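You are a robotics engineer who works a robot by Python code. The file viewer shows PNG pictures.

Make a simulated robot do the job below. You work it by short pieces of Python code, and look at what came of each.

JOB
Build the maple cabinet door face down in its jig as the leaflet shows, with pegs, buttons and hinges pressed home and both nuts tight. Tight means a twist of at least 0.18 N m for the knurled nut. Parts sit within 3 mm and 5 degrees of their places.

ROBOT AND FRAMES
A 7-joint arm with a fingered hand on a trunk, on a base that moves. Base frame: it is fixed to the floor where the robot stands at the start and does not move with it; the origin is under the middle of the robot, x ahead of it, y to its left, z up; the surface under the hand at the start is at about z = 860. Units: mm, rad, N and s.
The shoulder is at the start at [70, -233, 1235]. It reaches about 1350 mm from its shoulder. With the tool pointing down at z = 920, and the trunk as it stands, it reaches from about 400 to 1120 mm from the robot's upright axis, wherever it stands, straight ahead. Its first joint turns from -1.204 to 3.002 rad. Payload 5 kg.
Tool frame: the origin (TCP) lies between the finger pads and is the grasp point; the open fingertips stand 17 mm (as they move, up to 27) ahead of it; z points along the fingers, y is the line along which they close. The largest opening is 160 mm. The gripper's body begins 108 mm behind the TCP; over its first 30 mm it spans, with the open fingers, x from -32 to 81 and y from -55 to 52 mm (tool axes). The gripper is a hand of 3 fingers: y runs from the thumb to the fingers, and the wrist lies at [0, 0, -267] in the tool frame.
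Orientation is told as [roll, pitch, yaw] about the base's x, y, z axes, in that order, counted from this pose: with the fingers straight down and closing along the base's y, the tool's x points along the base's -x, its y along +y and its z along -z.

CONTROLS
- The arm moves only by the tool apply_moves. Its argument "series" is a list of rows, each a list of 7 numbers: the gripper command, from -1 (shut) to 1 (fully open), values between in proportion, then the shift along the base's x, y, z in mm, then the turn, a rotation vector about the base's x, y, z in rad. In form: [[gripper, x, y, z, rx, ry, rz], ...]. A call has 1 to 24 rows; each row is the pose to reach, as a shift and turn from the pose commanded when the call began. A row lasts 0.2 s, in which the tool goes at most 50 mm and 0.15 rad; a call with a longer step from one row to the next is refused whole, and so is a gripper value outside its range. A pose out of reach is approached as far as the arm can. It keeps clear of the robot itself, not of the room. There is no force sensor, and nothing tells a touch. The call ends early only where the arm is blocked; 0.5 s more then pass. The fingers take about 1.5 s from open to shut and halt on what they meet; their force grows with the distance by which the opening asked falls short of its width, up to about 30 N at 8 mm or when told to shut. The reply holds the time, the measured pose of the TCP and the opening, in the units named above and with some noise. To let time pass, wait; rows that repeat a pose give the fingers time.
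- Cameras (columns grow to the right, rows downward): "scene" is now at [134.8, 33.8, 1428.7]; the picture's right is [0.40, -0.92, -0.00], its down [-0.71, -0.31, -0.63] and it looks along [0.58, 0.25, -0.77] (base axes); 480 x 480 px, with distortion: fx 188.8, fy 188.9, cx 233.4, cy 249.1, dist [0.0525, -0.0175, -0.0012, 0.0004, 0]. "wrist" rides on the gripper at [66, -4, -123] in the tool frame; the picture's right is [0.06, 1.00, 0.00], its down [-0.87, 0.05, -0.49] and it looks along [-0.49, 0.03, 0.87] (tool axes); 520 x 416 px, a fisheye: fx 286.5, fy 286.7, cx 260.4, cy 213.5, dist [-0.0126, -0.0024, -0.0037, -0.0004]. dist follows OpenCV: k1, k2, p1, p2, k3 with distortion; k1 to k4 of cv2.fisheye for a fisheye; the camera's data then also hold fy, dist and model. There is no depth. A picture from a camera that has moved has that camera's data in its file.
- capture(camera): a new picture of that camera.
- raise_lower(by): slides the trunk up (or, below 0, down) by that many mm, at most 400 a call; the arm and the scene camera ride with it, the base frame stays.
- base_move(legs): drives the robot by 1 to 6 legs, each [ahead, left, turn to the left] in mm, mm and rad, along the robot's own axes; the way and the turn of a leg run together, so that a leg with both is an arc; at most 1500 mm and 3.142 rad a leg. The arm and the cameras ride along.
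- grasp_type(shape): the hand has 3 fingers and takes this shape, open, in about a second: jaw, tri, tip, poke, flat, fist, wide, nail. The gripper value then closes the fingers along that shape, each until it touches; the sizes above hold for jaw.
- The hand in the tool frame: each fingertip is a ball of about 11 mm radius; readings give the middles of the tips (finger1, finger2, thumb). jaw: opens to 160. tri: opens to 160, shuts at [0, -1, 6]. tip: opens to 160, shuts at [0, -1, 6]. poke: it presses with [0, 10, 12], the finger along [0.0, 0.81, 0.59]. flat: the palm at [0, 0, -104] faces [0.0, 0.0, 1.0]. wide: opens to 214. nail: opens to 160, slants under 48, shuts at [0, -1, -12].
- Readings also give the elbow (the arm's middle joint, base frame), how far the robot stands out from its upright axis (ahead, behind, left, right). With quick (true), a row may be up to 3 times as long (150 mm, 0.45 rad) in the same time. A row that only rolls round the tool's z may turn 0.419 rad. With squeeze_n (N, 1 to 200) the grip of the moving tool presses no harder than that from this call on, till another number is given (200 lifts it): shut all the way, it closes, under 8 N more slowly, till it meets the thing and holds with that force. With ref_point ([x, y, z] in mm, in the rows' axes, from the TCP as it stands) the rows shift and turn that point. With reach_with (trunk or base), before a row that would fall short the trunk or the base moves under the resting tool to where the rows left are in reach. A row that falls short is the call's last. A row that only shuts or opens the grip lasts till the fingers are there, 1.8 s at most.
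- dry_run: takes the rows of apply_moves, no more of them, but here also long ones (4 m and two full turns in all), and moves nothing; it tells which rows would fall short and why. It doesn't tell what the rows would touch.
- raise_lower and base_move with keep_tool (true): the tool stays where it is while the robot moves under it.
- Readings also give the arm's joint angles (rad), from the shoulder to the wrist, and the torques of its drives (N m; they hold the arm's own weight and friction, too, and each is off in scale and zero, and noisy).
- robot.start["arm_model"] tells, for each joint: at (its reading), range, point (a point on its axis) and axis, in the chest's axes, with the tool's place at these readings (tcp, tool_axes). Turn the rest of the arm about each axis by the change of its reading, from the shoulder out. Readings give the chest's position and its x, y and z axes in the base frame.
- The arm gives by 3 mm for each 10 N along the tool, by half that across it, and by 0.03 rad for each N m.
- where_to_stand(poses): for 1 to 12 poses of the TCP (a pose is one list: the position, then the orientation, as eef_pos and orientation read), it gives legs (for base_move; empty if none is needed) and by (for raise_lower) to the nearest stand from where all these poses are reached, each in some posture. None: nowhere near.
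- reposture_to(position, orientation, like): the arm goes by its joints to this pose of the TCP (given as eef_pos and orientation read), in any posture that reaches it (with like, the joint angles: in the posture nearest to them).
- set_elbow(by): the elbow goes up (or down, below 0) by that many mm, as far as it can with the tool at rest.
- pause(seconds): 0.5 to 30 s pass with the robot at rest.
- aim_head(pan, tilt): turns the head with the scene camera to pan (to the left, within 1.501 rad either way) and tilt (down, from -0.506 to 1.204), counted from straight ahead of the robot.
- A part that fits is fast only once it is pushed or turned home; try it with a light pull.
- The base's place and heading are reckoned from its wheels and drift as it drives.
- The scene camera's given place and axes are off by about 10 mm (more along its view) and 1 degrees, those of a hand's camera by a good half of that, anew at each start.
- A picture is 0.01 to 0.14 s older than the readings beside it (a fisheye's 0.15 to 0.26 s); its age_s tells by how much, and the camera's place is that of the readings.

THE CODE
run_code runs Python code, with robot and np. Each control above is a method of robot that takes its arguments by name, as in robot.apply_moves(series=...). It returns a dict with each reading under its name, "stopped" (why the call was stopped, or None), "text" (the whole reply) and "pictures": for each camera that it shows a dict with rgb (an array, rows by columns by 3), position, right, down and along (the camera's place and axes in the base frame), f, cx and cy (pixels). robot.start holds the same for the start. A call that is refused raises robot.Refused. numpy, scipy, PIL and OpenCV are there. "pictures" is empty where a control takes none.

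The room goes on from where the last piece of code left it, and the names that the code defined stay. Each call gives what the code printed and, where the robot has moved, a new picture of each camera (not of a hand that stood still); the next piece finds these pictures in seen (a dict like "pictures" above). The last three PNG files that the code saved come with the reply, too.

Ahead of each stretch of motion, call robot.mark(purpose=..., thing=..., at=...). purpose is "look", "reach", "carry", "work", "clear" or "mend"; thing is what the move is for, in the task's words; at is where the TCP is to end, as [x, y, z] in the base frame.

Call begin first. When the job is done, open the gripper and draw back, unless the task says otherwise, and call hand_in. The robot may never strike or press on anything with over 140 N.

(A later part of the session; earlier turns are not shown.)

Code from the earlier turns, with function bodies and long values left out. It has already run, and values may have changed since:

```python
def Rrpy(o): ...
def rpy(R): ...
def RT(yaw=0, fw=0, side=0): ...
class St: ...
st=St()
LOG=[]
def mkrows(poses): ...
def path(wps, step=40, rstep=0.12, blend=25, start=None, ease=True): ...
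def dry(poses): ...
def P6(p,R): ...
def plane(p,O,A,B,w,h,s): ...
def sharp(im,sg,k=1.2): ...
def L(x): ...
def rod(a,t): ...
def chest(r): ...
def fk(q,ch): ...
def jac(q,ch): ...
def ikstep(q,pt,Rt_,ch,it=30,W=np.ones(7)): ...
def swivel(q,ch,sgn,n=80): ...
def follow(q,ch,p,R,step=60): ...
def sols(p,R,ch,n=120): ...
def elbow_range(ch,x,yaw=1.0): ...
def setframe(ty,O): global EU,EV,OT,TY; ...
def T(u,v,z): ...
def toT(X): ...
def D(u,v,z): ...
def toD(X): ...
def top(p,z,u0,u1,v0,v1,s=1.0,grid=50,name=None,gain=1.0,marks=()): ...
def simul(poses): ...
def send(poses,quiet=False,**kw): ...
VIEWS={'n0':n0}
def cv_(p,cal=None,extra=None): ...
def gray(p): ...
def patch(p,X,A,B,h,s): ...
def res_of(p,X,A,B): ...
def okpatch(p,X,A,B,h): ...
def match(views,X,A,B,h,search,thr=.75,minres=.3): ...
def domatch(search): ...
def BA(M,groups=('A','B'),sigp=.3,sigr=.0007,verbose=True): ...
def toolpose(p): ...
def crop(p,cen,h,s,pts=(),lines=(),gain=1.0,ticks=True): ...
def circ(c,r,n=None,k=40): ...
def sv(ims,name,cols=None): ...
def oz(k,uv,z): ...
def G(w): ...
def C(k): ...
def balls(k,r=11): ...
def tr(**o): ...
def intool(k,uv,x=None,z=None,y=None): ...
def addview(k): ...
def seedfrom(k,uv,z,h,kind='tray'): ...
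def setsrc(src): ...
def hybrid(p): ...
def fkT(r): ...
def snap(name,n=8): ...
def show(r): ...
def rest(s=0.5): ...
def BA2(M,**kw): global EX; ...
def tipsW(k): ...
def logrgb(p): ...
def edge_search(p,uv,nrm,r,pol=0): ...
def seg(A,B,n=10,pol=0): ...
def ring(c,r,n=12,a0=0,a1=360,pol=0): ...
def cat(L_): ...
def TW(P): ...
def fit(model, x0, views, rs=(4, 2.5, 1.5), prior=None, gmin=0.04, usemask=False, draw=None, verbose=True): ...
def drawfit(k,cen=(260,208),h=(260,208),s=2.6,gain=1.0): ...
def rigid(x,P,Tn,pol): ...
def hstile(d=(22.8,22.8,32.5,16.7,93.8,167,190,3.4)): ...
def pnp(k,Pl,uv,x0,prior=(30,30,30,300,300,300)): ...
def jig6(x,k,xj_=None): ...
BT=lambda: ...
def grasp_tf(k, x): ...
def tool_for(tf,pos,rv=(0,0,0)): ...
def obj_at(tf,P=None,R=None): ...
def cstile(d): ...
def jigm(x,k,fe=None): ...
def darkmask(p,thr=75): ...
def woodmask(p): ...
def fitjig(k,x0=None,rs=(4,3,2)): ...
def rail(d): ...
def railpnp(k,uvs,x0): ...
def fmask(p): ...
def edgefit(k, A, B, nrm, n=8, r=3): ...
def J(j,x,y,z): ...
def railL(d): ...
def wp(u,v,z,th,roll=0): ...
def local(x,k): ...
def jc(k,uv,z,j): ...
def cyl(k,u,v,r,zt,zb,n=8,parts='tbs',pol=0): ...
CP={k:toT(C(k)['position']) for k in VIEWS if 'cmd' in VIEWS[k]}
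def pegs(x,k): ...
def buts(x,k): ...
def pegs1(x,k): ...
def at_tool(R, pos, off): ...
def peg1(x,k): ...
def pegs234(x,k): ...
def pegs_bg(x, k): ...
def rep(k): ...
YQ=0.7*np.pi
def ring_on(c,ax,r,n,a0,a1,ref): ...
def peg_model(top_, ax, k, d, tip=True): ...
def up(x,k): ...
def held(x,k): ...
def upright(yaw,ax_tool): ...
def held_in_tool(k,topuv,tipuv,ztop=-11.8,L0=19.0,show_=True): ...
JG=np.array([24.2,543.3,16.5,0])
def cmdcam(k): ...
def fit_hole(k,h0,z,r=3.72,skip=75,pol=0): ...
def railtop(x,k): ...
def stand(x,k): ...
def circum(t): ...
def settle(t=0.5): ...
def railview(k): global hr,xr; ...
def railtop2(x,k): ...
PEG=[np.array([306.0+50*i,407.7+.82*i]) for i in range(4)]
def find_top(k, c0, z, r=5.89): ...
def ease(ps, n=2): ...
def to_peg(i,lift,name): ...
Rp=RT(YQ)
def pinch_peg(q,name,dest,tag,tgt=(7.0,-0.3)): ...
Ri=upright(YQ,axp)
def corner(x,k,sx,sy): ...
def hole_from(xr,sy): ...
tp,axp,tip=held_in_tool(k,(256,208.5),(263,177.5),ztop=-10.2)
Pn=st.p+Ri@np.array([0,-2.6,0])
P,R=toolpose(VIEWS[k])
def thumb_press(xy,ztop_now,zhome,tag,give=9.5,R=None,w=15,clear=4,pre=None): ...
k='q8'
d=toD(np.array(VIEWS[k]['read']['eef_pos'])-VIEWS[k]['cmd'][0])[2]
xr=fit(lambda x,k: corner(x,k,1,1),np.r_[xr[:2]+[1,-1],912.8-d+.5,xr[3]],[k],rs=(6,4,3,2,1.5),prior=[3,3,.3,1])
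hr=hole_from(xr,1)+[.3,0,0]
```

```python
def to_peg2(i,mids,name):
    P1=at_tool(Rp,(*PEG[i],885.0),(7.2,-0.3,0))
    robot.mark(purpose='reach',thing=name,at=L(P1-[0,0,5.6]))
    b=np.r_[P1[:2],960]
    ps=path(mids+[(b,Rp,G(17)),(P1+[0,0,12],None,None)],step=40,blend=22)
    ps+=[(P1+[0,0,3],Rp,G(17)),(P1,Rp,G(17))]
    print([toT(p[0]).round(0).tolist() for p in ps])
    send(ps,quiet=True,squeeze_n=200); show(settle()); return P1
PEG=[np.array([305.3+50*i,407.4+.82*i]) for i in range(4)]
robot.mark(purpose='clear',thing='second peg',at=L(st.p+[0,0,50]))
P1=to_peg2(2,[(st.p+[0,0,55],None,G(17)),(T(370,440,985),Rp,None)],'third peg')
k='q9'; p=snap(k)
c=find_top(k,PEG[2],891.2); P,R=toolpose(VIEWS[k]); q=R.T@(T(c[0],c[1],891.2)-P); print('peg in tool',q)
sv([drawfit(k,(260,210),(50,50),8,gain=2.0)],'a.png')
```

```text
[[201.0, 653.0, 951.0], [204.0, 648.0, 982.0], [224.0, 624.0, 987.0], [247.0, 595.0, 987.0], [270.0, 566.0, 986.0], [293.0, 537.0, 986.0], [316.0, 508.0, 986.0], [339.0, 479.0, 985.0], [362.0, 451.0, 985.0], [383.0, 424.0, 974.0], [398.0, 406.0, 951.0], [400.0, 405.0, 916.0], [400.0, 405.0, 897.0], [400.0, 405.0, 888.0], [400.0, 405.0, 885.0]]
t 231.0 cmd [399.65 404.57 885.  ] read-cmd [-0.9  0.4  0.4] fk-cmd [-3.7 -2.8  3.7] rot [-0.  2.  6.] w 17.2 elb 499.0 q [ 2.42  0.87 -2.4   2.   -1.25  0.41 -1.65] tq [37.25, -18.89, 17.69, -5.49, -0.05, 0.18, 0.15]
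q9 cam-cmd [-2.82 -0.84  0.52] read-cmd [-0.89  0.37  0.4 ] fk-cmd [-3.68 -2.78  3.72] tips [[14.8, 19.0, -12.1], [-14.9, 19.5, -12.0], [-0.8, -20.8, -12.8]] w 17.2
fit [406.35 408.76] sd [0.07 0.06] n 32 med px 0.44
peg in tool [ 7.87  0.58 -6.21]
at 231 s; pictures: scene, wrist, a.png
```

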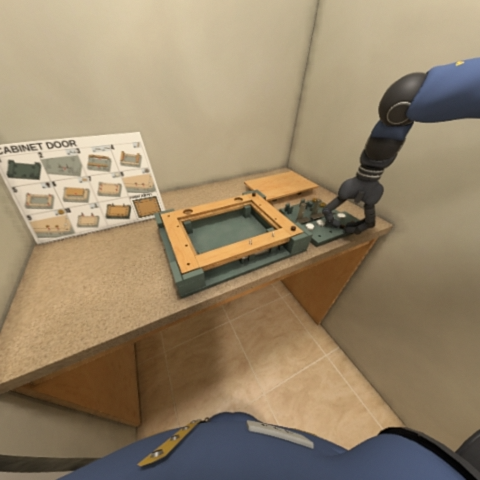

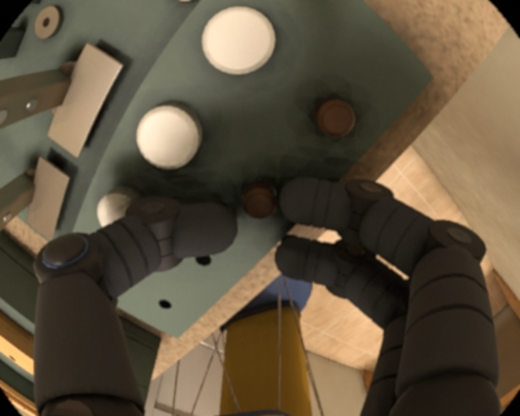

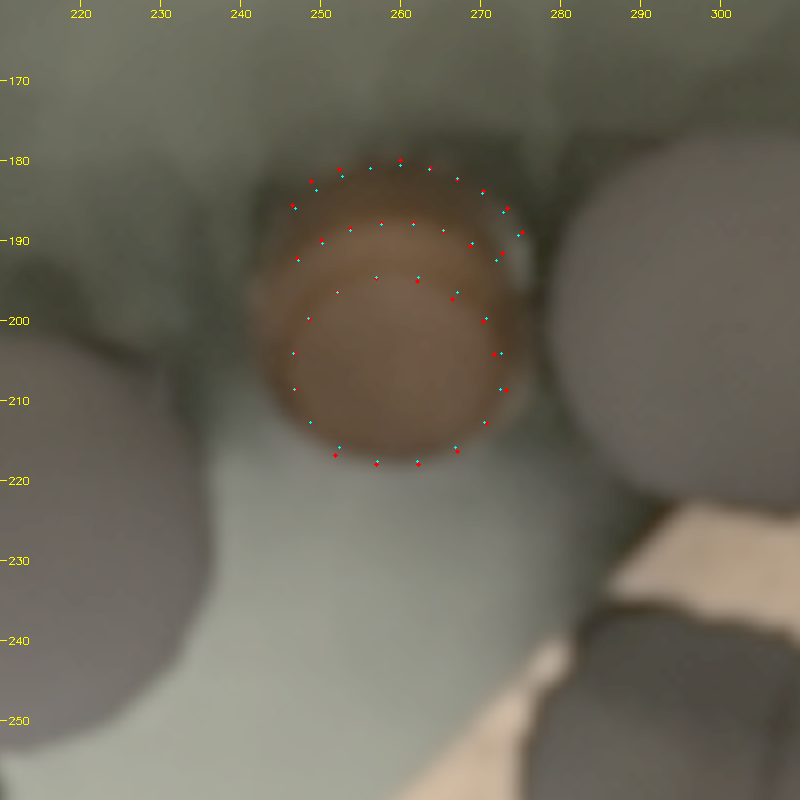

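```python
P1=st.p+Rp@np.array([q[0]-6.6,q[1]+0.6,0]); P1[2]=879.2
send([(P1+[0,0,1],Rp,G(17)),(P1,Rp,G(17))],quiet=True); show(settle())
k='q10'; p=snap(k)
zt=toT(st.p)[2]+11.3
c=find_top(k,c,zt); P,R=toolpose(VIEWS[k]); q=R.T@(T(c[0],c[1],zt)-P); print('peg in tool',q)
sv([drawfit(k,(260,210),(50,50),8,gain=2.0)],'a.png')
```

```text
t 232.2 cmd [401.37 404.36 879.2 ] read-cmd [-1.4  0.4  1. ] fk-cmd [-4.1 -2.2  4.1] rot [0. 1. 6.] w 17.5 elb 495.0 q [ 2.41  0.87 -2.4   2.   -1.25  0.4  -1.66] tq [36.05, -18.88, 16.86, -5.12, -0.14, 0.29, 0.2]
q10 cam-cmd [-1.86  0.37  1.88] read-cmd [-1.41  0.36  1.  ] fk-cmd [-4.15 -2.21  4.14] tips [[14.8, 19.0, -12.1], [-14.9, 19.5, -12.0], [0.1, -20.4, -13.4]] w 17.5
fit [406.22 408.53] sd [0.06 0.06] n 31 med px 0.38
peg in tool [  6.37  -0.5  -11.3 ]
at 232 s; pictures: scene, wrist, a.png
```

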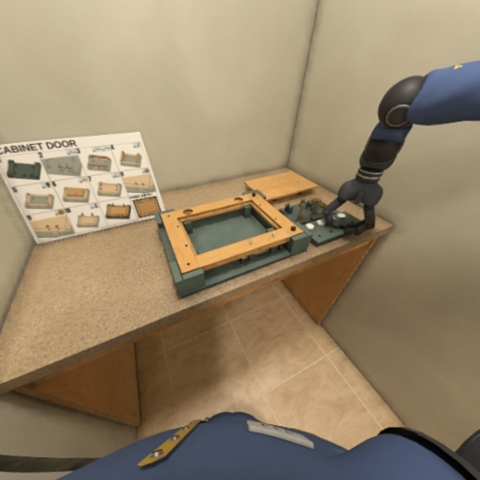

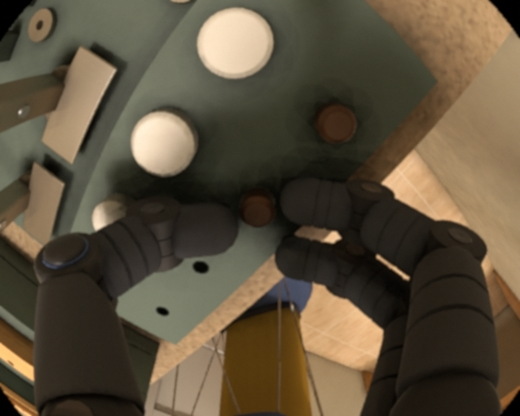

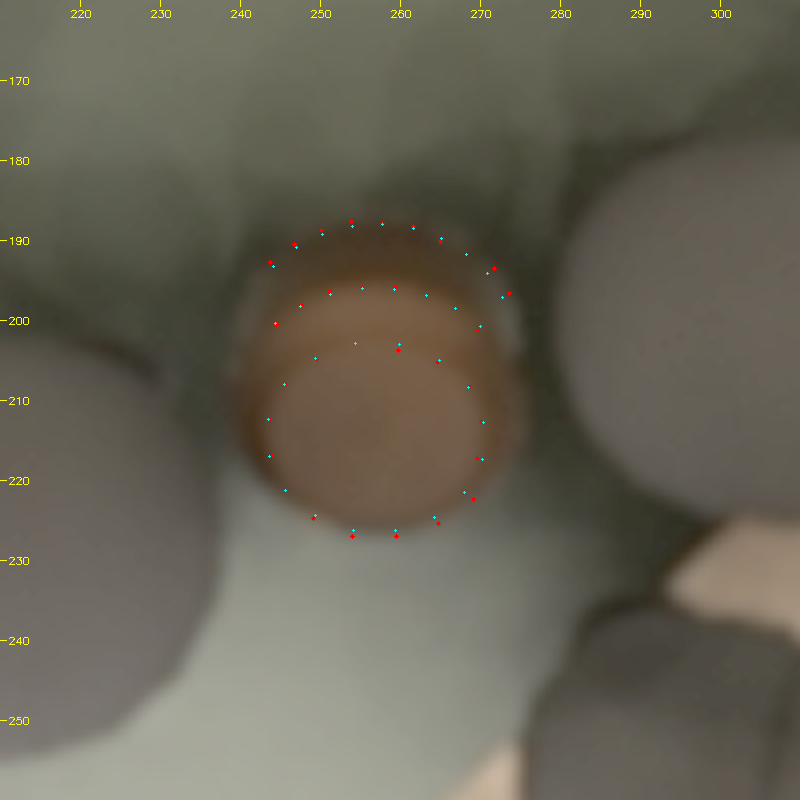

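```python
def pinch2(name,dest,tag):
    P1=st.p.copy()
    send([(P1,Rp,G(8.5))]*3,squeeze_n=8)
    p=snap(tag+'a')
    robot.mark(purpose='carry',thing=name,at=L(dest))
    P1=P1+Rp@np.array([0,-0.8,0])
    send([(P1+[0,0,d],Rp,G(8.5)) for d in (4,10,18,27,38,50)])
    p=snap(tag); sv([crop(C(t),(260,200),(50,50),8,gain=2.0) for t in (tag+'a',tag)],'a.png')
pinch2('third peg',T(-145,414,935),'q11')
```

```text
t 233.5 cmd [401.37 404.36 879.2 ] read-cmd [-1.6  0.5  0.6] fk-cmd [-3.7 -1.9  4.1] rot [-0.  2.  6.] w 10.8 elb 498.0 q [ 2.41  0.87 -2.4   2.   -1.25  0.4  -1.66] tq [37.03, -19.33, 17.14, -5.72, -0.41, 0.18, 0.23]
q11a cam-cmd [-2.08  0.49  1.49] read-cmd [-1.57  0.53  0.6 ] fk-cmd [-3.69 -1.93  4.14] tips [[15.3, 16.0, -12.6], [-14.9, 13.7, -13.4], [0.8, -15.4, -15.0]] w 10.8
t 235.2 cmd [400.9 405.  929.2] read-cmd [ 0.2 -0.8  0.2] fk-cmd [-2.6 -2.1  3.8] rot [0. 1. 6.] w 8.6 elb 487.0 q [ 2.47  0.86 -2.38  1.97 -1.3   0.47 -1.68] tq [35.68, -20.06, 17.72, -6.4, -0.18, 0.24, 0.24]
q11 cam-cmd [-2.2  -0.42  0.39] read-cmd [ 0.15 -0.78  0.2 ] fk-cmd [-2.58 -2.14  3.85] tips [[15.7, 15.2, -11.9], [-15.6, 14.0, -11.8], [0.6, -16.1, -13.7]] w 8.6
at 235 s; pictures: scene, wrist, a.png
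```

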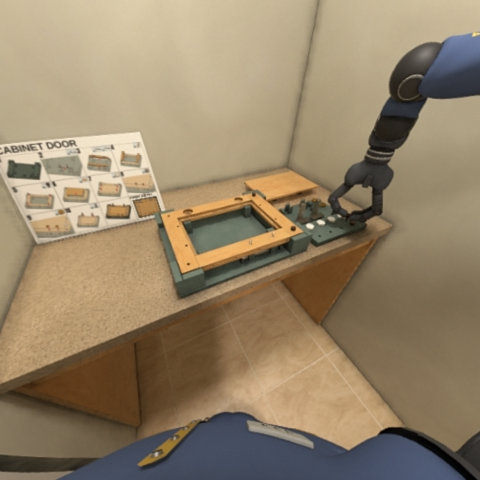

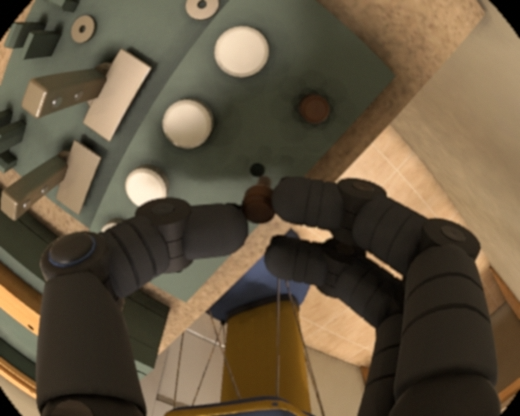

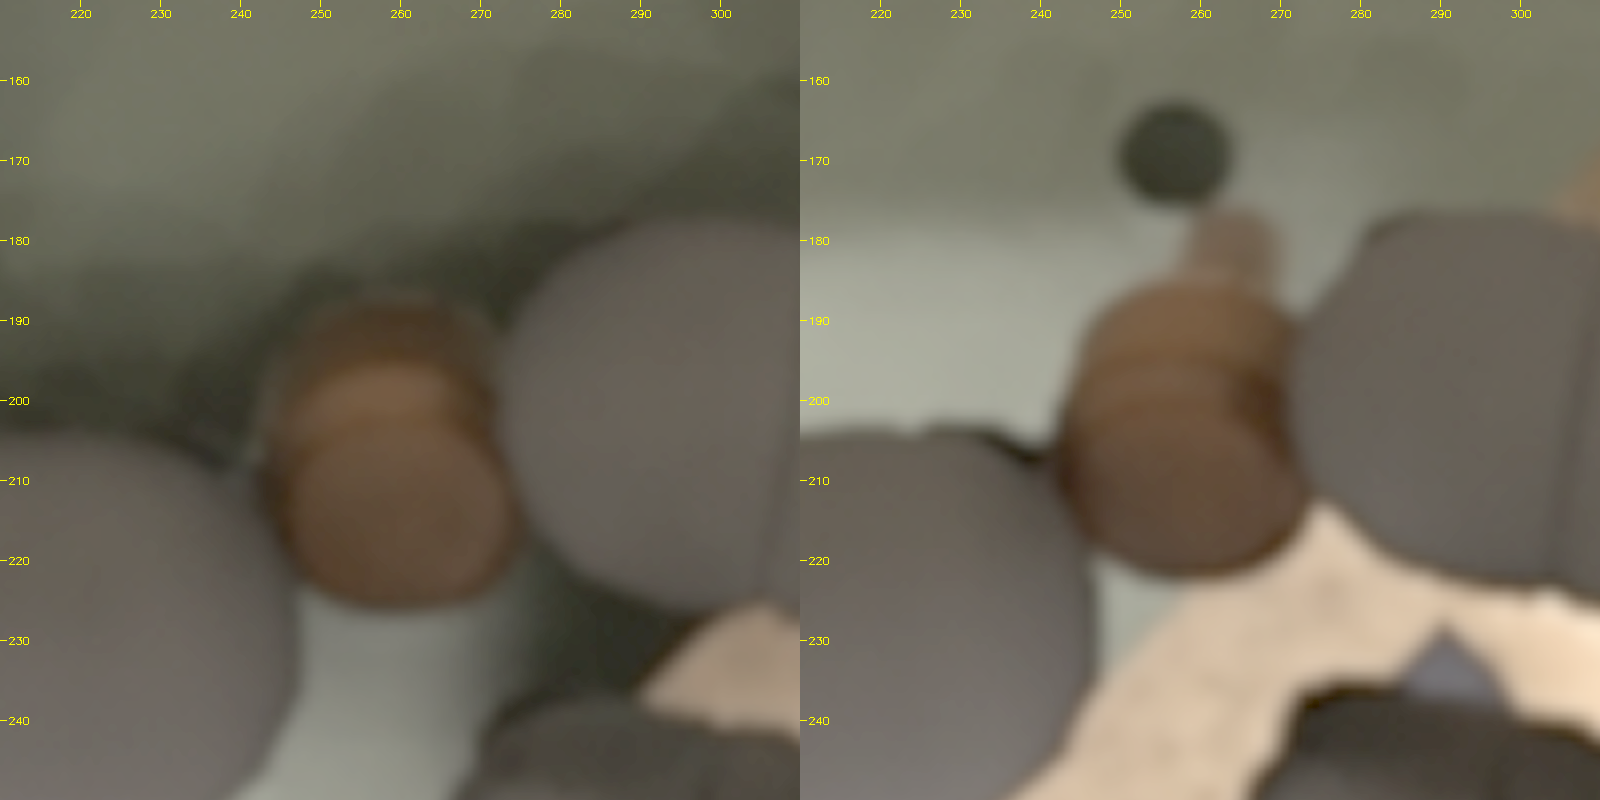

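```python
tp,axp,tip=held_in_tool('q11',(258,212),(264,182),ztop=-11.0); print(tp,axp,tip)
hole=J(JG,-166.9,-122.9,933.0)+[-0.3,0,0]; print(hole)
Ri=upright(YQ,axp)
Ph=at_tool(Ri,hole+[0,0,14],tip); print(toT(Ph))
ps=path([(T(380,406,985),None,None),(T(100,410,995),Ri,None),(Ph+[0,0,24]+D(20,0,0),None,None),(Ph,None,None)],step=42,blend=25); print([toT(p[0]).round(0).tolist() for p in ps])
send(ps,quiet=True); show(settle())
k='q12'; p=snap(k); CP[k]=toT(C(k)['position'])
sv([crop(C(k),(260,195),(50,50),8,gain=1.6,pts=[T(*hole)])],'a.png')
```

```text
fit [ 7.59 -0.58 -0.06 -0.12] sd [0.06 0.09 0.01 0.  ] n 33 med px 0.25
[  7.59  -0.58 -11.  ] [-0.06 -0.11 -0.99] [ 9.36  2.8  18.25]
[-140.95  417.66  933.  ]
[-148.    413.35  965.98]
[[394.0, 405.0, 948.0], [376.0, 406.0, 979.0], [340.0, 407.0, 986.0], [300.0, 407.0, 988.0], [260.0, 408.0, 989.0], [220.0, 408.0, 991.0], [180.0, 409.0, 992.0], [140.0, 409.0, 994.0], [100.0, 410.0, 995.0], [60.0, 411.0, 994.0], [20.0, 411.0, 993.0], [-20.0, 412.0, 992.0], [-60.0, 412.0, 991.0], [-100.0, 413.0, 991.0], [-135.0, 413.0, 980.0], [-148.0, 413.0, 966.0]]
t 239.8 cmd [-148.    413.35  965.98] read-cmd [0.6 2.7 1. ] fk-cmd [-0.3 -2.6  0.6] rot [ 2. -2.  0.] w 8.6 elb 270.0 q [ 2.36  0.27 -1.79  2.27 -0.93  0.5  -0.49] tq [35.83, 4.05, 13.76, -8.21, 0.25, 0.04, 0.18]
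q12 cam-cmd [-1.23  0.09 -0.94] read-cmd [0.62 2.66 1.02] fk-cmd [-0.34 -2.6   0.63] tips [[15.7, 15.2, -11.9], [-15.6, 14.0, -11.8], [0.6, -16.1, -13.7]] w 8.6
at 240 s; pictures: scene, wrist, a.png
```

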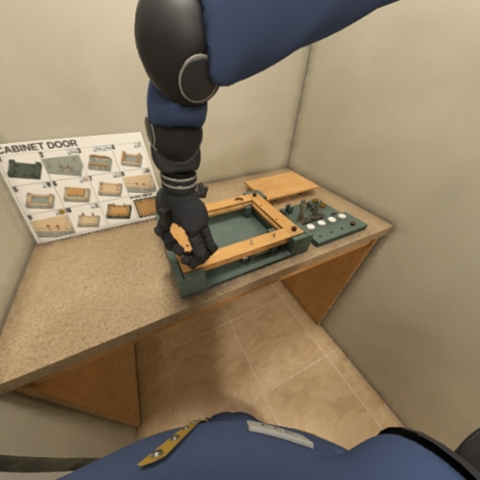

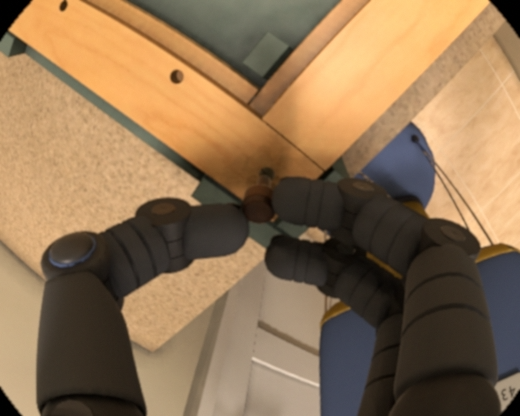

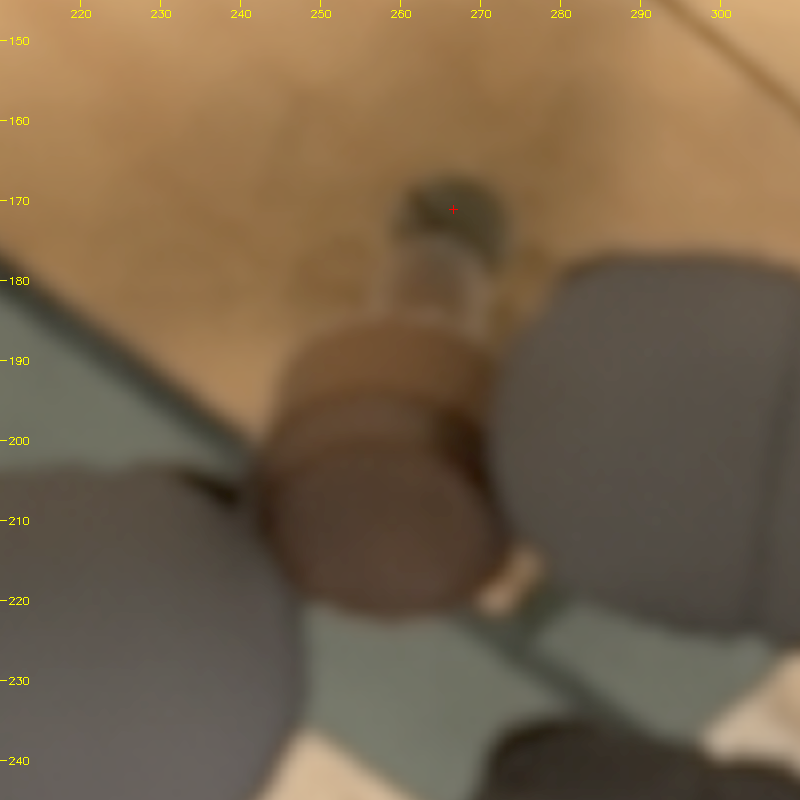

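```python
k='q12'
def lrail(x,k,sy):
    S=[seg((22.57,-sy*60,20),(22.57,sy*98,20),16),seg((22.57,sy*104,20),(22.57,sy*142,20),5),seg((-22.57,-sy*40,20),(-22.57,sy*90,20),16),ring((14.63,50.11,20),3.52,10),ring((14.63,-50.11,20),3.52,10),seg((30,sy*145.47,20),(120,sy*145.47,20),8)]
    return rigid([x[0],x[1],x[2],0,0,x[3]],*cat(S))
cl=J(JG,-166.9,0,913.2)
xl=fit(lambda x,k: lrail(x,k,-1),[cl[0],cl[1],913.2,17],[k],rs=(5,4,3,2,1.5),prior=[3,3,2,3]); c_=drawfit(k,(240,110),(230,110),3)
hz=xl[2]+20; hl=hole_from(xl,-1); print(hl)
hx=fit_hole(k,oz(k,(266.5,173.5),hz),hz,r=3.9,skip=85); off_h=hx[:2]-hl[:2]
tp,axp,tip=held_in_tool(k,(258,212),(264,182),ztop=-11.0); print(tp,axp,tip)
P,R=toolpose(VIEWS[k]); tw=toT(P+R@tip); print('tip',tw,'axis',toD(R@axp),'off',off_h)
sv(c_,'b.png')
Pn=st.p+D(hx[0]-tw[0],hx[1]-tw[1],0); dz=tw[2]-hz
assert np.linalg.norm(hx[:2]-tw[:2])<4 and np.linalg.norm(off_h)<1.5
send([(Pn-[0,0,7],Ri,G(8.5)),(Pn-[0,0,dz-2.3],Ri,G(8.5)),(Pn-[0,0,dz-2],Ri,G(8.5))],quiet=True); show(settle())
k='q13'; p=snap(k); CP[k]=toT(C(k)['position'])
xl=fit(lambda x,k: lrail(x,k,-1),xl,[k],rs=(4,3,2,1.5),prior=[3,3,1,2]); hr=hole_from(xl,-1)+[*off_h,0]
tp,axp,tip=held_in_tool(k,(258,212),(264,182),ztop=-11.0); print(tp,axp,tip)
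P,R=toolpose(VIEWS[k]); tw=toT(P+R@tip); print('tip',tw,'hole',hr,'axis',toD(R@axp))
sv([crop(C(k),(260,195),(30,35),12,gain=1.8),crop(C(k),(260,195),(30,35),12,gain=1.8,lines=[TW(ring(hr,3.9,30)[0]),TW(ring(tw,3.28,30)[0])])],'a.png')
```

```text
fit [-144.1   539.12  914.08   19.82] sd [0.06 0.09 0.13 0.88] n 58 med px 0.2
[-141.66  416.27  934.08]
fit [-141.45  417.11    3.8 ] sd [0.12 0.09 0.09] n 14 med px 0.08
fit [ 7.68 -0.64 -0.06 -0.14] sd [0.05 0.07 0.01 0.  ] n 35 med px 0.35
[  7.68  -0.64 -11.  ] [-0.06 -0.14 -0.99] [ 9.32  3.46 18.17]
tip [-140.53  417.12  947.03] axis [-0.01  0.02  1.  ] off [0.21 0.85]
t 241.1 cmd [-148.91  413.35  955.03] read-cmd [-0.   1.6  0.4] fk-cmd [-0.1 -2.2  1.1] rot [ 2. -2.  0.] w 8.6 elb 269.0 q [ 2.34  0.26 -1.8   2.27 -0.93  0.48 -0.49] tq [36.52, 3.87, 14.11, -7.84, 0.3, 0.05, 0.22]
q13 cam-cmd [-0.39  1.38  1.03] read-cmd [-0.    1.62  0.37] fk-cmd [-0.1  -2.16  1.06] tips [[15.7, 15.2, -11.9], [-15.6, 14.0, -11.8], [0.6, -16.1, -13.7]] w 8.6
fit [-144.38  538.69  913.63   21.04] sd [0.06 0.09 0.12 0.82] n 57 med px 0.2
fit [ 7.87 -0.89 -0.07 -0.07] sd [0.05 0.07 0.01 0.01] n 34 med px 0.36
[  7.87  -0.89 -11.  ] [-0.07 -0.07 -0.99] [10.04  1.3  18.34]
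tip [-142.14  419.3   936.12] hole [-141.58  416.68  933.63] axis [ 0.01 -0.04  1.  ]
at 241 s; pictures: scene, wrist, b.png, a.png
```

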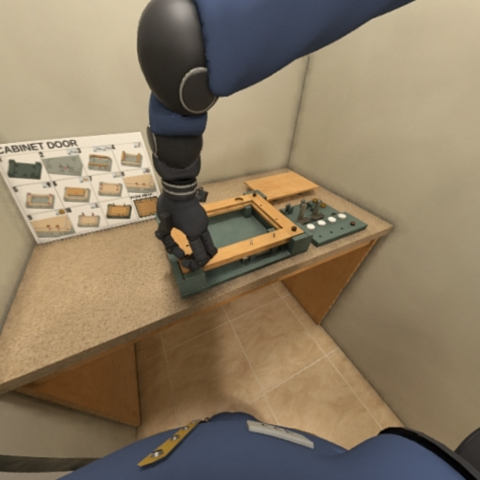

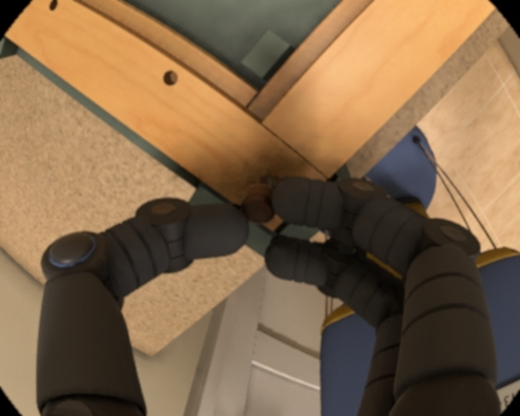

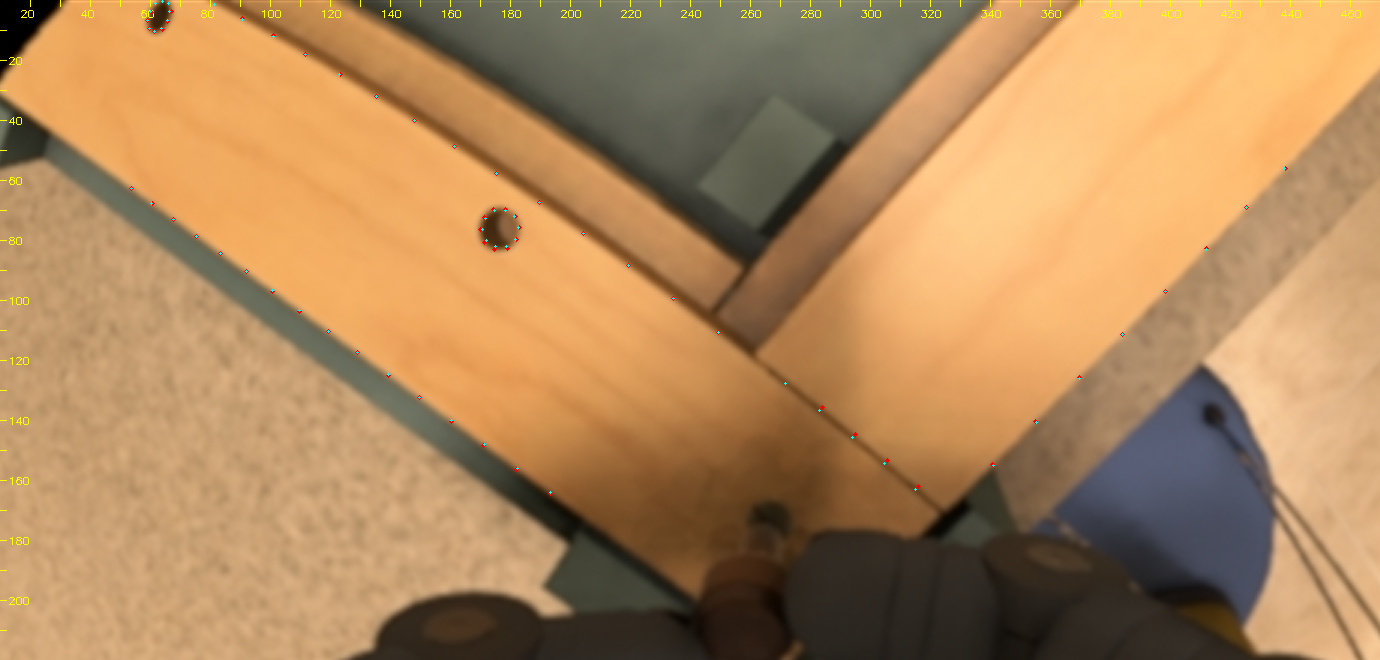

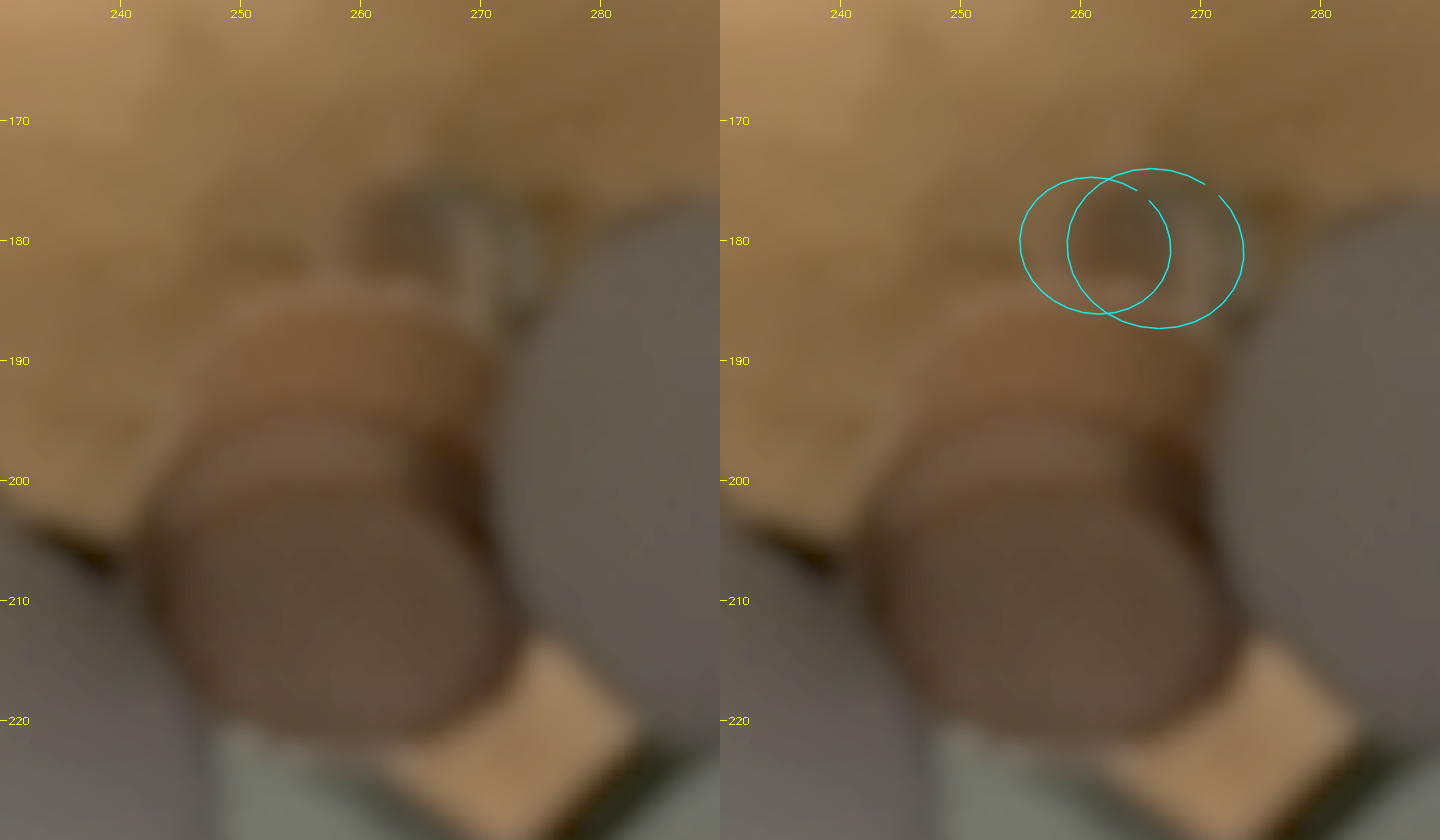

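```python
tip=intool(k,(263.6,181.0),z=18.25); tp=intool(k,(257.5,211.5),z=-11); tw=toT(P+R@tip); h2=oz(k,(266.8,180.8),933.6); print(tip,tw,h2,toT(P+R@tp))
Pn=st.p+D(h2[0]-tw[0],h2[1]-tw[1],0); dz=tw[2]-933.6
lean=(tw-toT(P+R@tp))[:2]; print(lean)
send([(Pn-[0,0,0.8],Ri,G(8.5)),(Pn-[0,0,dz+1],Ri,G(8.5)),(Pn-[0,0,dz+3]+D(*(lean*.3),0),Ri,G(8.5)),(Pn-[0,0,dz+4.3]+D(*lean,0),Ri,G(8.5))],quiet=True); show(settle())
k='q14'; p=snap(k); CP[k]=toT(C(k)['position'])
xl=fit(lambda x,k: lrail(x,k,-1),xl,[k],rs=(4,3,2,1.5),prior=[3,3,1,2]); hr=hole_from(xl,-1)+[*off_h,0]
P,R=toolpose(VIEWS[k]); print('top',toT(P+R@tp),'hole',hr)
sv([crop(C('q13'),(260,200),(30,35),12,gain=1.8),crop(C(k),(260,200),(30,35),12,gain=1.8,lines=[TW(ring(hr,3.9,30)[0])])],'a.png')
```

```text
[ 9.86  2.54 18.25] [-141.55  418.18  936.08] [-141.42  416.44  933.6 ] [-141.52  417.63  965.53]
[-0.03  0.55]
t 242.7 cmd [-148.81  412.15  948.25] read-cmd [-0.3 -0.7  0.9] fk-cmd [-0.4 -3.9  2.7] rot [ 2. -2.  0.] w 8.7 elb 267.0 q [ 2.34  0.26 -1.81  2.28 -0.92  0.47 -0.48] tq [34.93, 4.11, 13.62, -7.63, 0.21, 0.09, 0.21]
q14 cam-cmd [-0.82  0.04  0.47] read-cmd [-0.3  -0.72  0.95] fk-cmd [-0.44 -3.88  2.65] tips [[15.7, 15.2, -11.9], [-15.6, 14.0, -11.8], [0.6, -16.1, -13.7]] w 8.7
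fit [-143.85  540.43  912.88   20.11] sd [0.07 0.09 0.14 0.83] n 53 med px 0.22
top [-141.41  416.43  958.75] hole [-141.17  418.42  932.88]
at 243 s; pictures: scene, wrist, a.png
```

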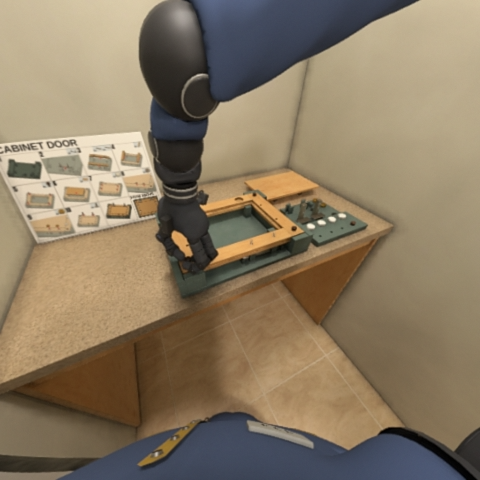

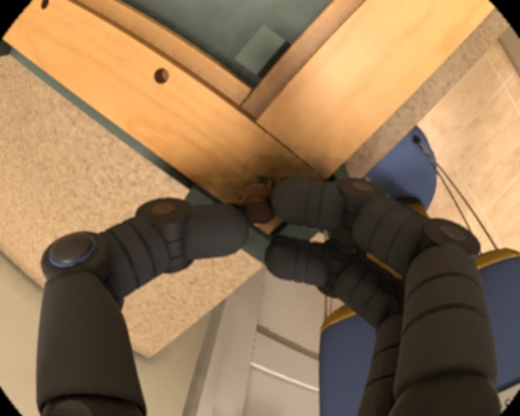

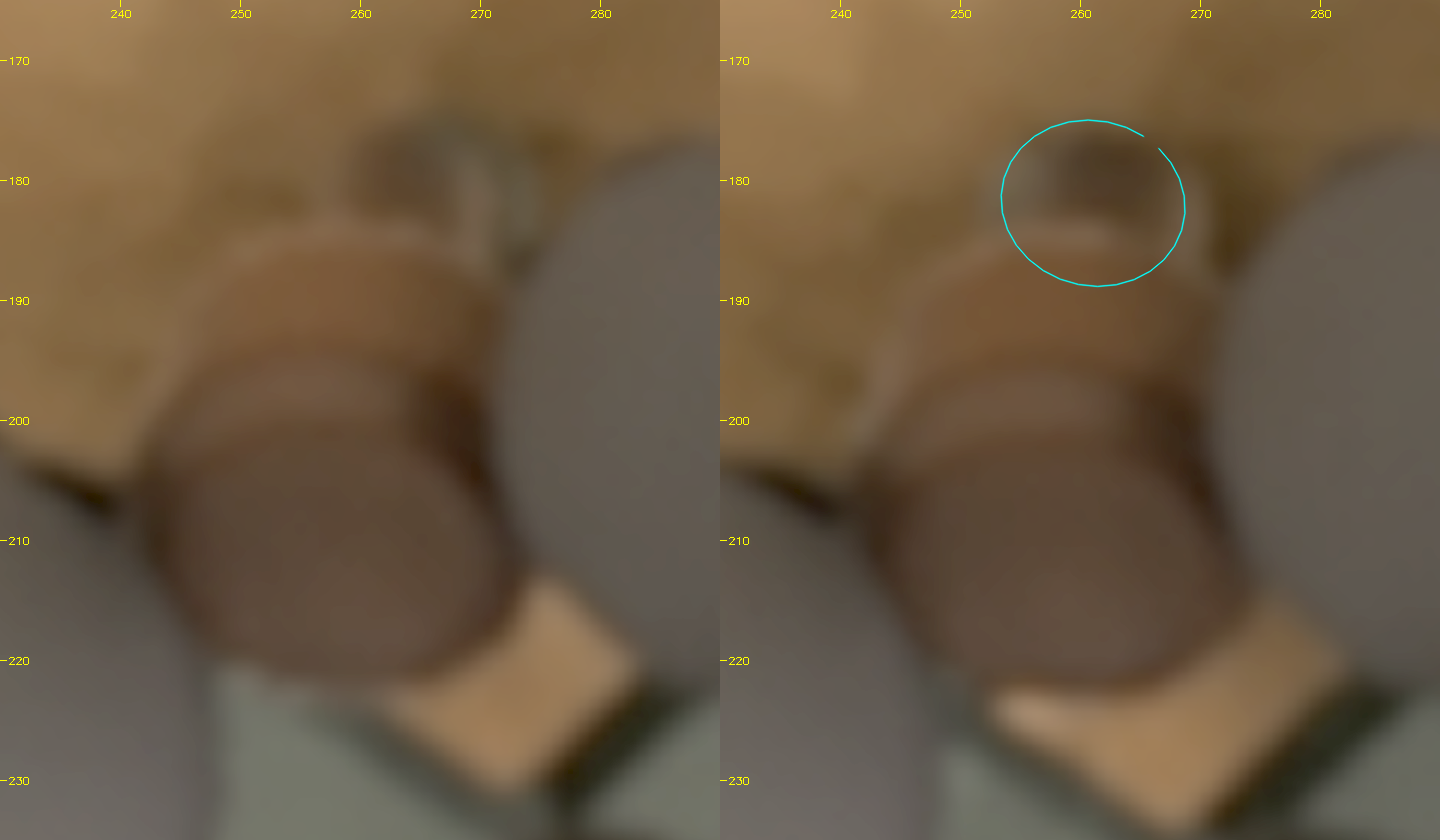

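```python
robot.mark(purpose='work',thing='third peg',at=L(st.p-[0,0,15]))
Pn=st.p+D(0.1,1.3,0); Pm=Pn+Ri@np.array([0,-2.3,0]); Pm[2]=Pn[2]
send([(Pn-[0,0,0.5],Ri,G(8.5))],quiet=True)
send([((Pn+Pm)/2-[0,0,0.7],Ri,G(2)),(Pm-[0,0,1],Ri,G(2)),(Pm-[0,0,1.5],Ri,G(2))]+[(Pm-[0,0,d],Ri,G(2)) for d in (3,5,7)],quiet=True,squeeze_n=20); show(settle())
k='q15'; p=snap(k); CP[k]=toT(C(k)['position'])
d=toD(np.array(VIEWS[k]['read']['eef_pos'])-VIEWS[k]['cmd'][0])[2]
xl=fit(lambda x,k: lrail(x,k,-1),np.r_[xl[0],539.5,913.5-d,20],[k],rs=(6,4,3,2,1.5),prior=[3,3,2,2]); hr=hole_from(xl,-1)+[*off_h,0]
P,R=toolpose(VIEWS[k]); print('top',toT(P+R@tp),'hole',hr)
sv([crop(C('q14'),(260,200),(30,35),12,gain=1.8),crop(C(k),(260,200),(30,35),12,gain=1.8,lines=[TW(ring(hr,3.9,30)[0]),TW(ring(hr+[0,0,20.5],5.9,30)[0])])],'a.png')
```

```text
t 245.5 cmd [-150.04  415.31  941.25] read-cmd [0.3 0.2 0.6] fk-cmd [-0.6 -3.5  3.5] rot [-3. -6. -0.] w 2.9 elb 266.0 q [ 2.33  0.25 -1.81  2.28 -0.92  0.45 -0.48] tq [34.29, 2.24, 13.29, -7.67, 1.07, -0.4, 0.19]
q15 cam-cmd [-1.28  0.62  1.46] read-cmd [0.25 0.18 0.65] fk-cmd [-0.61 -3.45  3.49] tips [[14.7, 16.5, -11.0], [-15.6, 3.6, -15.9], [-1.2, -13.3, -13.3]] w 2.9
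fit [-144.    540.84  912.18   18.47] sd [0.07 0.08 0.13 0.74] n 48 med px 0.19
top [-142.68  419.6   951.76] hole [-141.52  418.83  932.18]
at 246 s; pictures: scene, wrist, a.png
```

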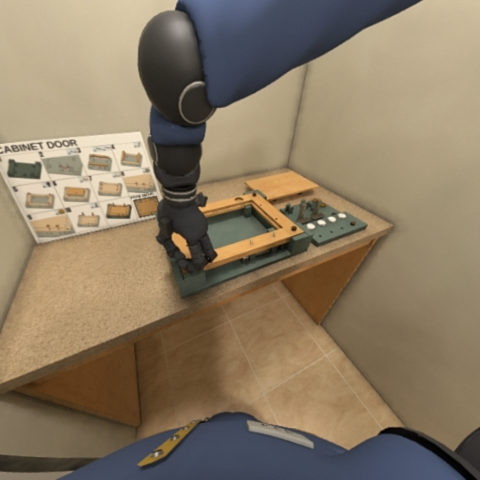

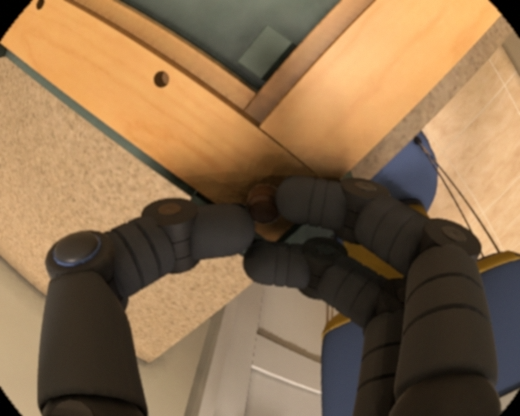

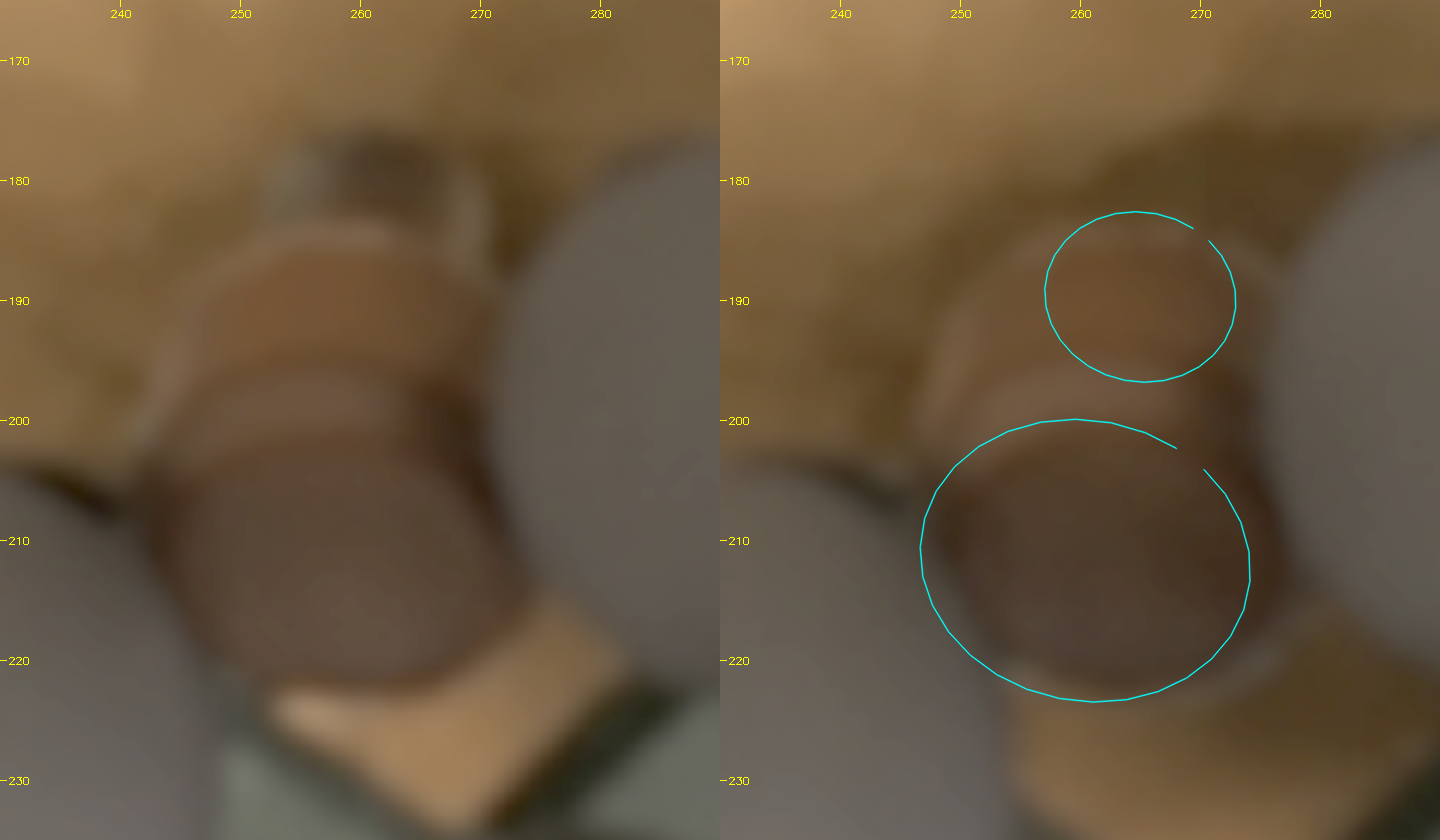

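```python
Pn=st.p+Ri@np.array([0,0.4,0])
send([(Pn-[0,0,d],Ri,G(2)) for d in (3,6,8)])
thumb_press((-141.3,417.7),947,943.4,'q16')
k='q16'
d=toD(np.array(VIEWS[k]['read']['eef_pos'])-VIEWS[k]['cmd'][0])[2]
xl=fit(lambda x,k: lrail(x,k,-1),np.r_[-143,538.5,913.5-d,20],[k],rs=(8,6,4,3,2,1.5),prior=[3,3,2,2]); hr=hole_from(xl,-1)+[*off_h,0]
print(hr,'thumb',tipsW(k)[2],'centre over wood',tipsW(k)[2,2]-hr[2])
sv([crop(C(k),(230,205),(50,45),9,gain=2.0,lines=[TW(ring(hr,7.95,30)[0])]),drawfit(k,(200,130),(200,130),2.2)],'a.png')
```

```text
t 246.6 cmd [-149.81  414.99  933.21] read-cmd [ 0.6 -0.   4.8] fk-cmd [ 0.1 -3.6  6.6] rot [ 4. -5. -3.] w 2.8 elb 266.0 q [ 2.33  0.24 -1.82  2.28 -0.92  0.44 -0.48] tq [31.28, 1.69, 11.63, -4.49, 0.97, 0.64, 0.21]
t 249.7 cmd [-129.6  401.6  932.5] read-cmd [-1.8  1.5  7.8] fk-cmd [-1.5 -0.7  9.7] rot [17.  6. -0.] w 16.7 elb 241.0 q [ 2.37  0.21 -1.83  2.27 -0.98  0.52 -0.49] tq [26.24, 1.13, 4.93, -0.25, -0.97, 1.3, 0.19]
q16 cam-cmd [-3.93  1.29  8.14] read-cmd [-1.76  1.52  7.8 ] fk-cmd [-1.47 -0.7   9.71] tips [[15.4, 18.2, -11.6], [-14.7, 18.4, -11.9], [-0.1, -17.1, -15.2]] w 16.7
fit [-142.14  538.58  905.64   19.36] sd [0.08 0.08 0.14 0.92] n 48 med px 0.22
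[-139.55  416.57  925.64] thumb [-139.65  415.13  947.98] centre over wood 22.34088005602075
at 250 s; pictures: scene, wrist, a.png
```

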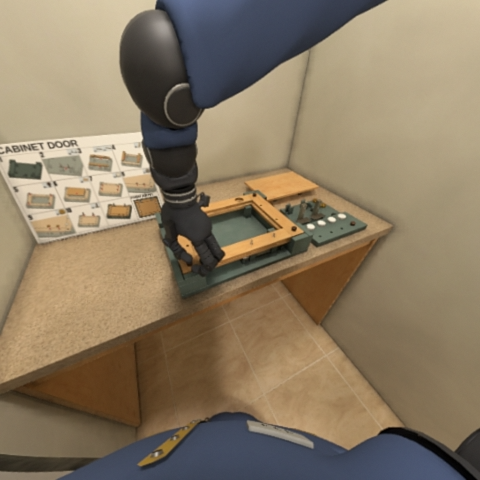

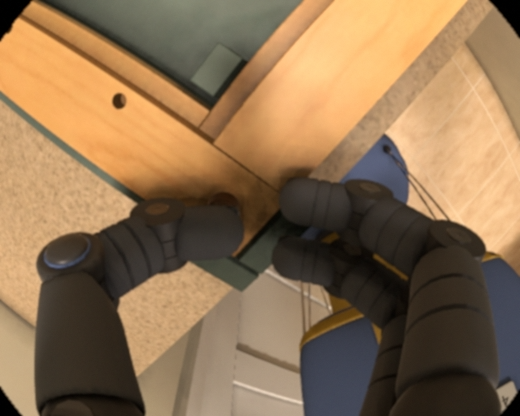

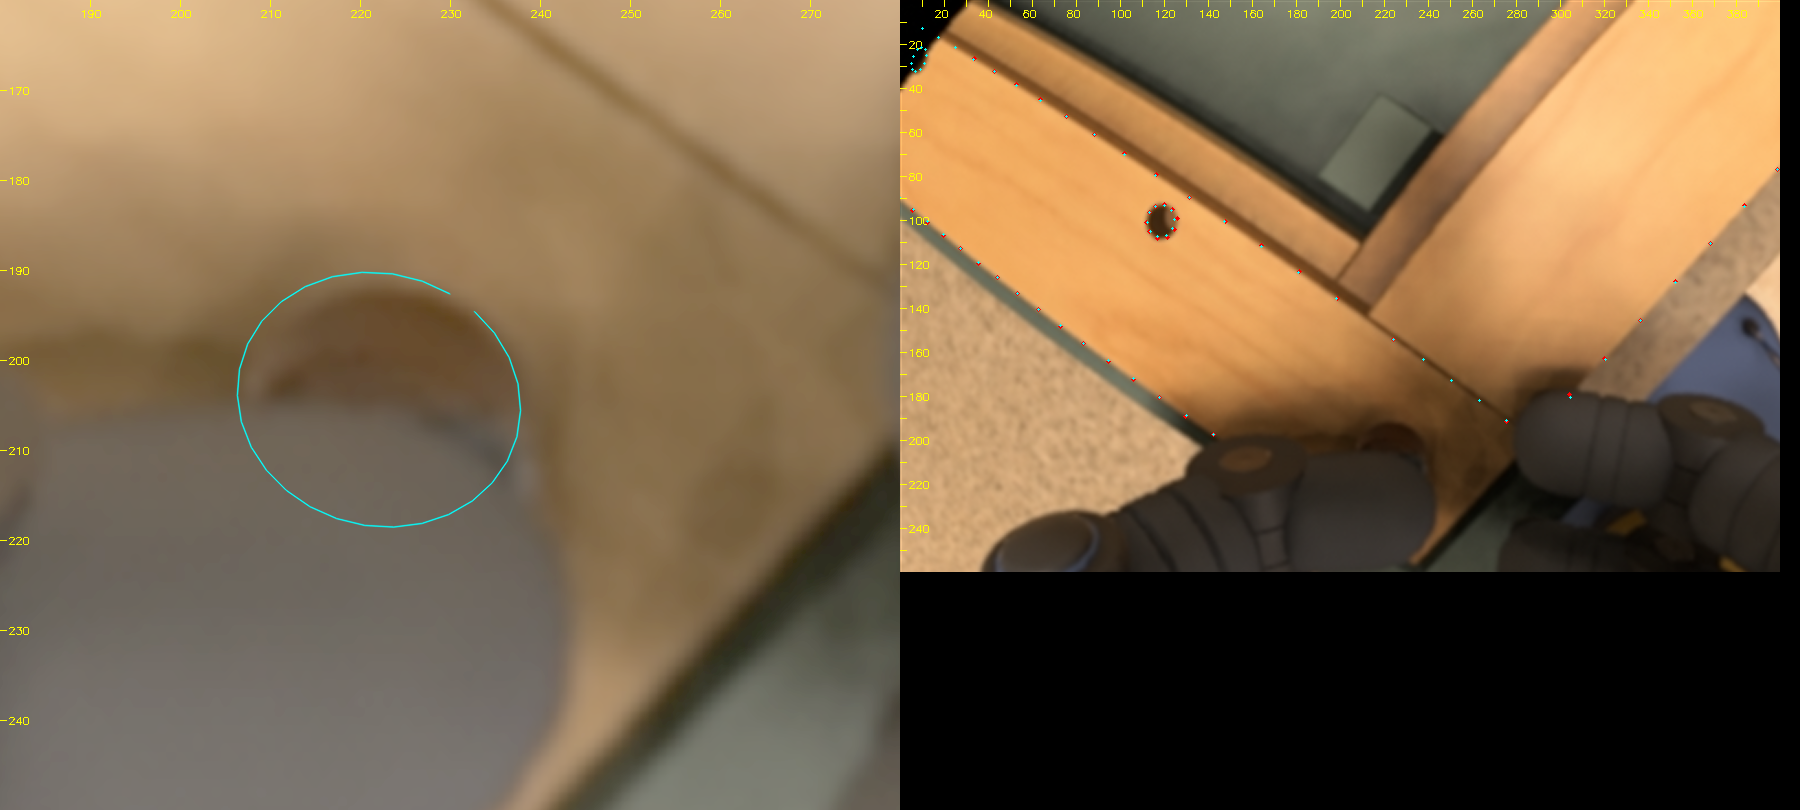

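```python
robot.mark(purpose='clear',thing='third peg',at=L(st.p+[0,0,50]))
PEG[3]=np.array([456.2,409.5])
P1=to_peg2(3,[(st.p+[0,0,52],None,G(17)),(T(250,404,985),Rp,None),(T(420,405,975),Rp,None)],'fourth peg')
k='q17'; p=snap(k)
c=find_top(k,PEG[3],891.2); P,R=toolpose(VIEWS[k]); q=R.T@(T(c[0],c[1],891.2)-P); print('peg in tool',q)
sv([drawfit(k,(260,210),(50,50),8,gain=2.0)],'a.png')
```

```text
[[-130.0, 402.0, 952.0], [-120.0, 402.0, 982.0], [-84.0, 402.0, 985.0], [-45.0, 402.0, 985.0], [-6.0, 402.0, 985.0], [32.0, 403.0, 985.0], [71.0, 403.0, 985.0], [110.0, 403.0, 985.0], [149.0, 403.0, 985.0], [188.0, 404.0, 985.0], [227.0, 404.0, 985.0], [266.0, 404.0, 984.0], [304.0, 404.0, 982.0], [343.0, 405.0, 980.0], [382.0, 405.0, 977.0], [420.0, 405.0, 973.0], [447.0, 405.0, 953.0], [451.0, 405.0, 916.0], [451.0, 405.0, 897.0], [451.0, 405.0, 888.0], [451.0, 405.0, 885.0]]
t 255.5 cmd [450.55 405.03 885.  ] read-cmd [ 0.  -0.6 -0.3] fk-cmd [-3.5 -2.5  4.2] rot [-1.  1.  1.] w 17.5 elb 504.0 q [ 2.41  0.9  -2.42  1.91 -1.28  0.4  -1.77] tq [37.65, -20.88, 18.11, -5.37, -0.02, 0.21, 0.15]
q17 cam-cmd [-2.05 -0.9  -0.77] read-cmd [ 0.04 -0.55 -0.3 ] fk-cmd [-3.49 -2.49  4.18] tips [[15.2, 19.2, -11.8], [-14.7, 19.0, -10.7], [0.1, -20.8, -13.6]] w 17.5
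fit [455.62 410.04] sd [0.08 0.09] n 25 med px 0.52
peg in tool [ 7.05 -1.08 -6.2 ]
at 256 s; pictures: scene, wrist, a.png
```

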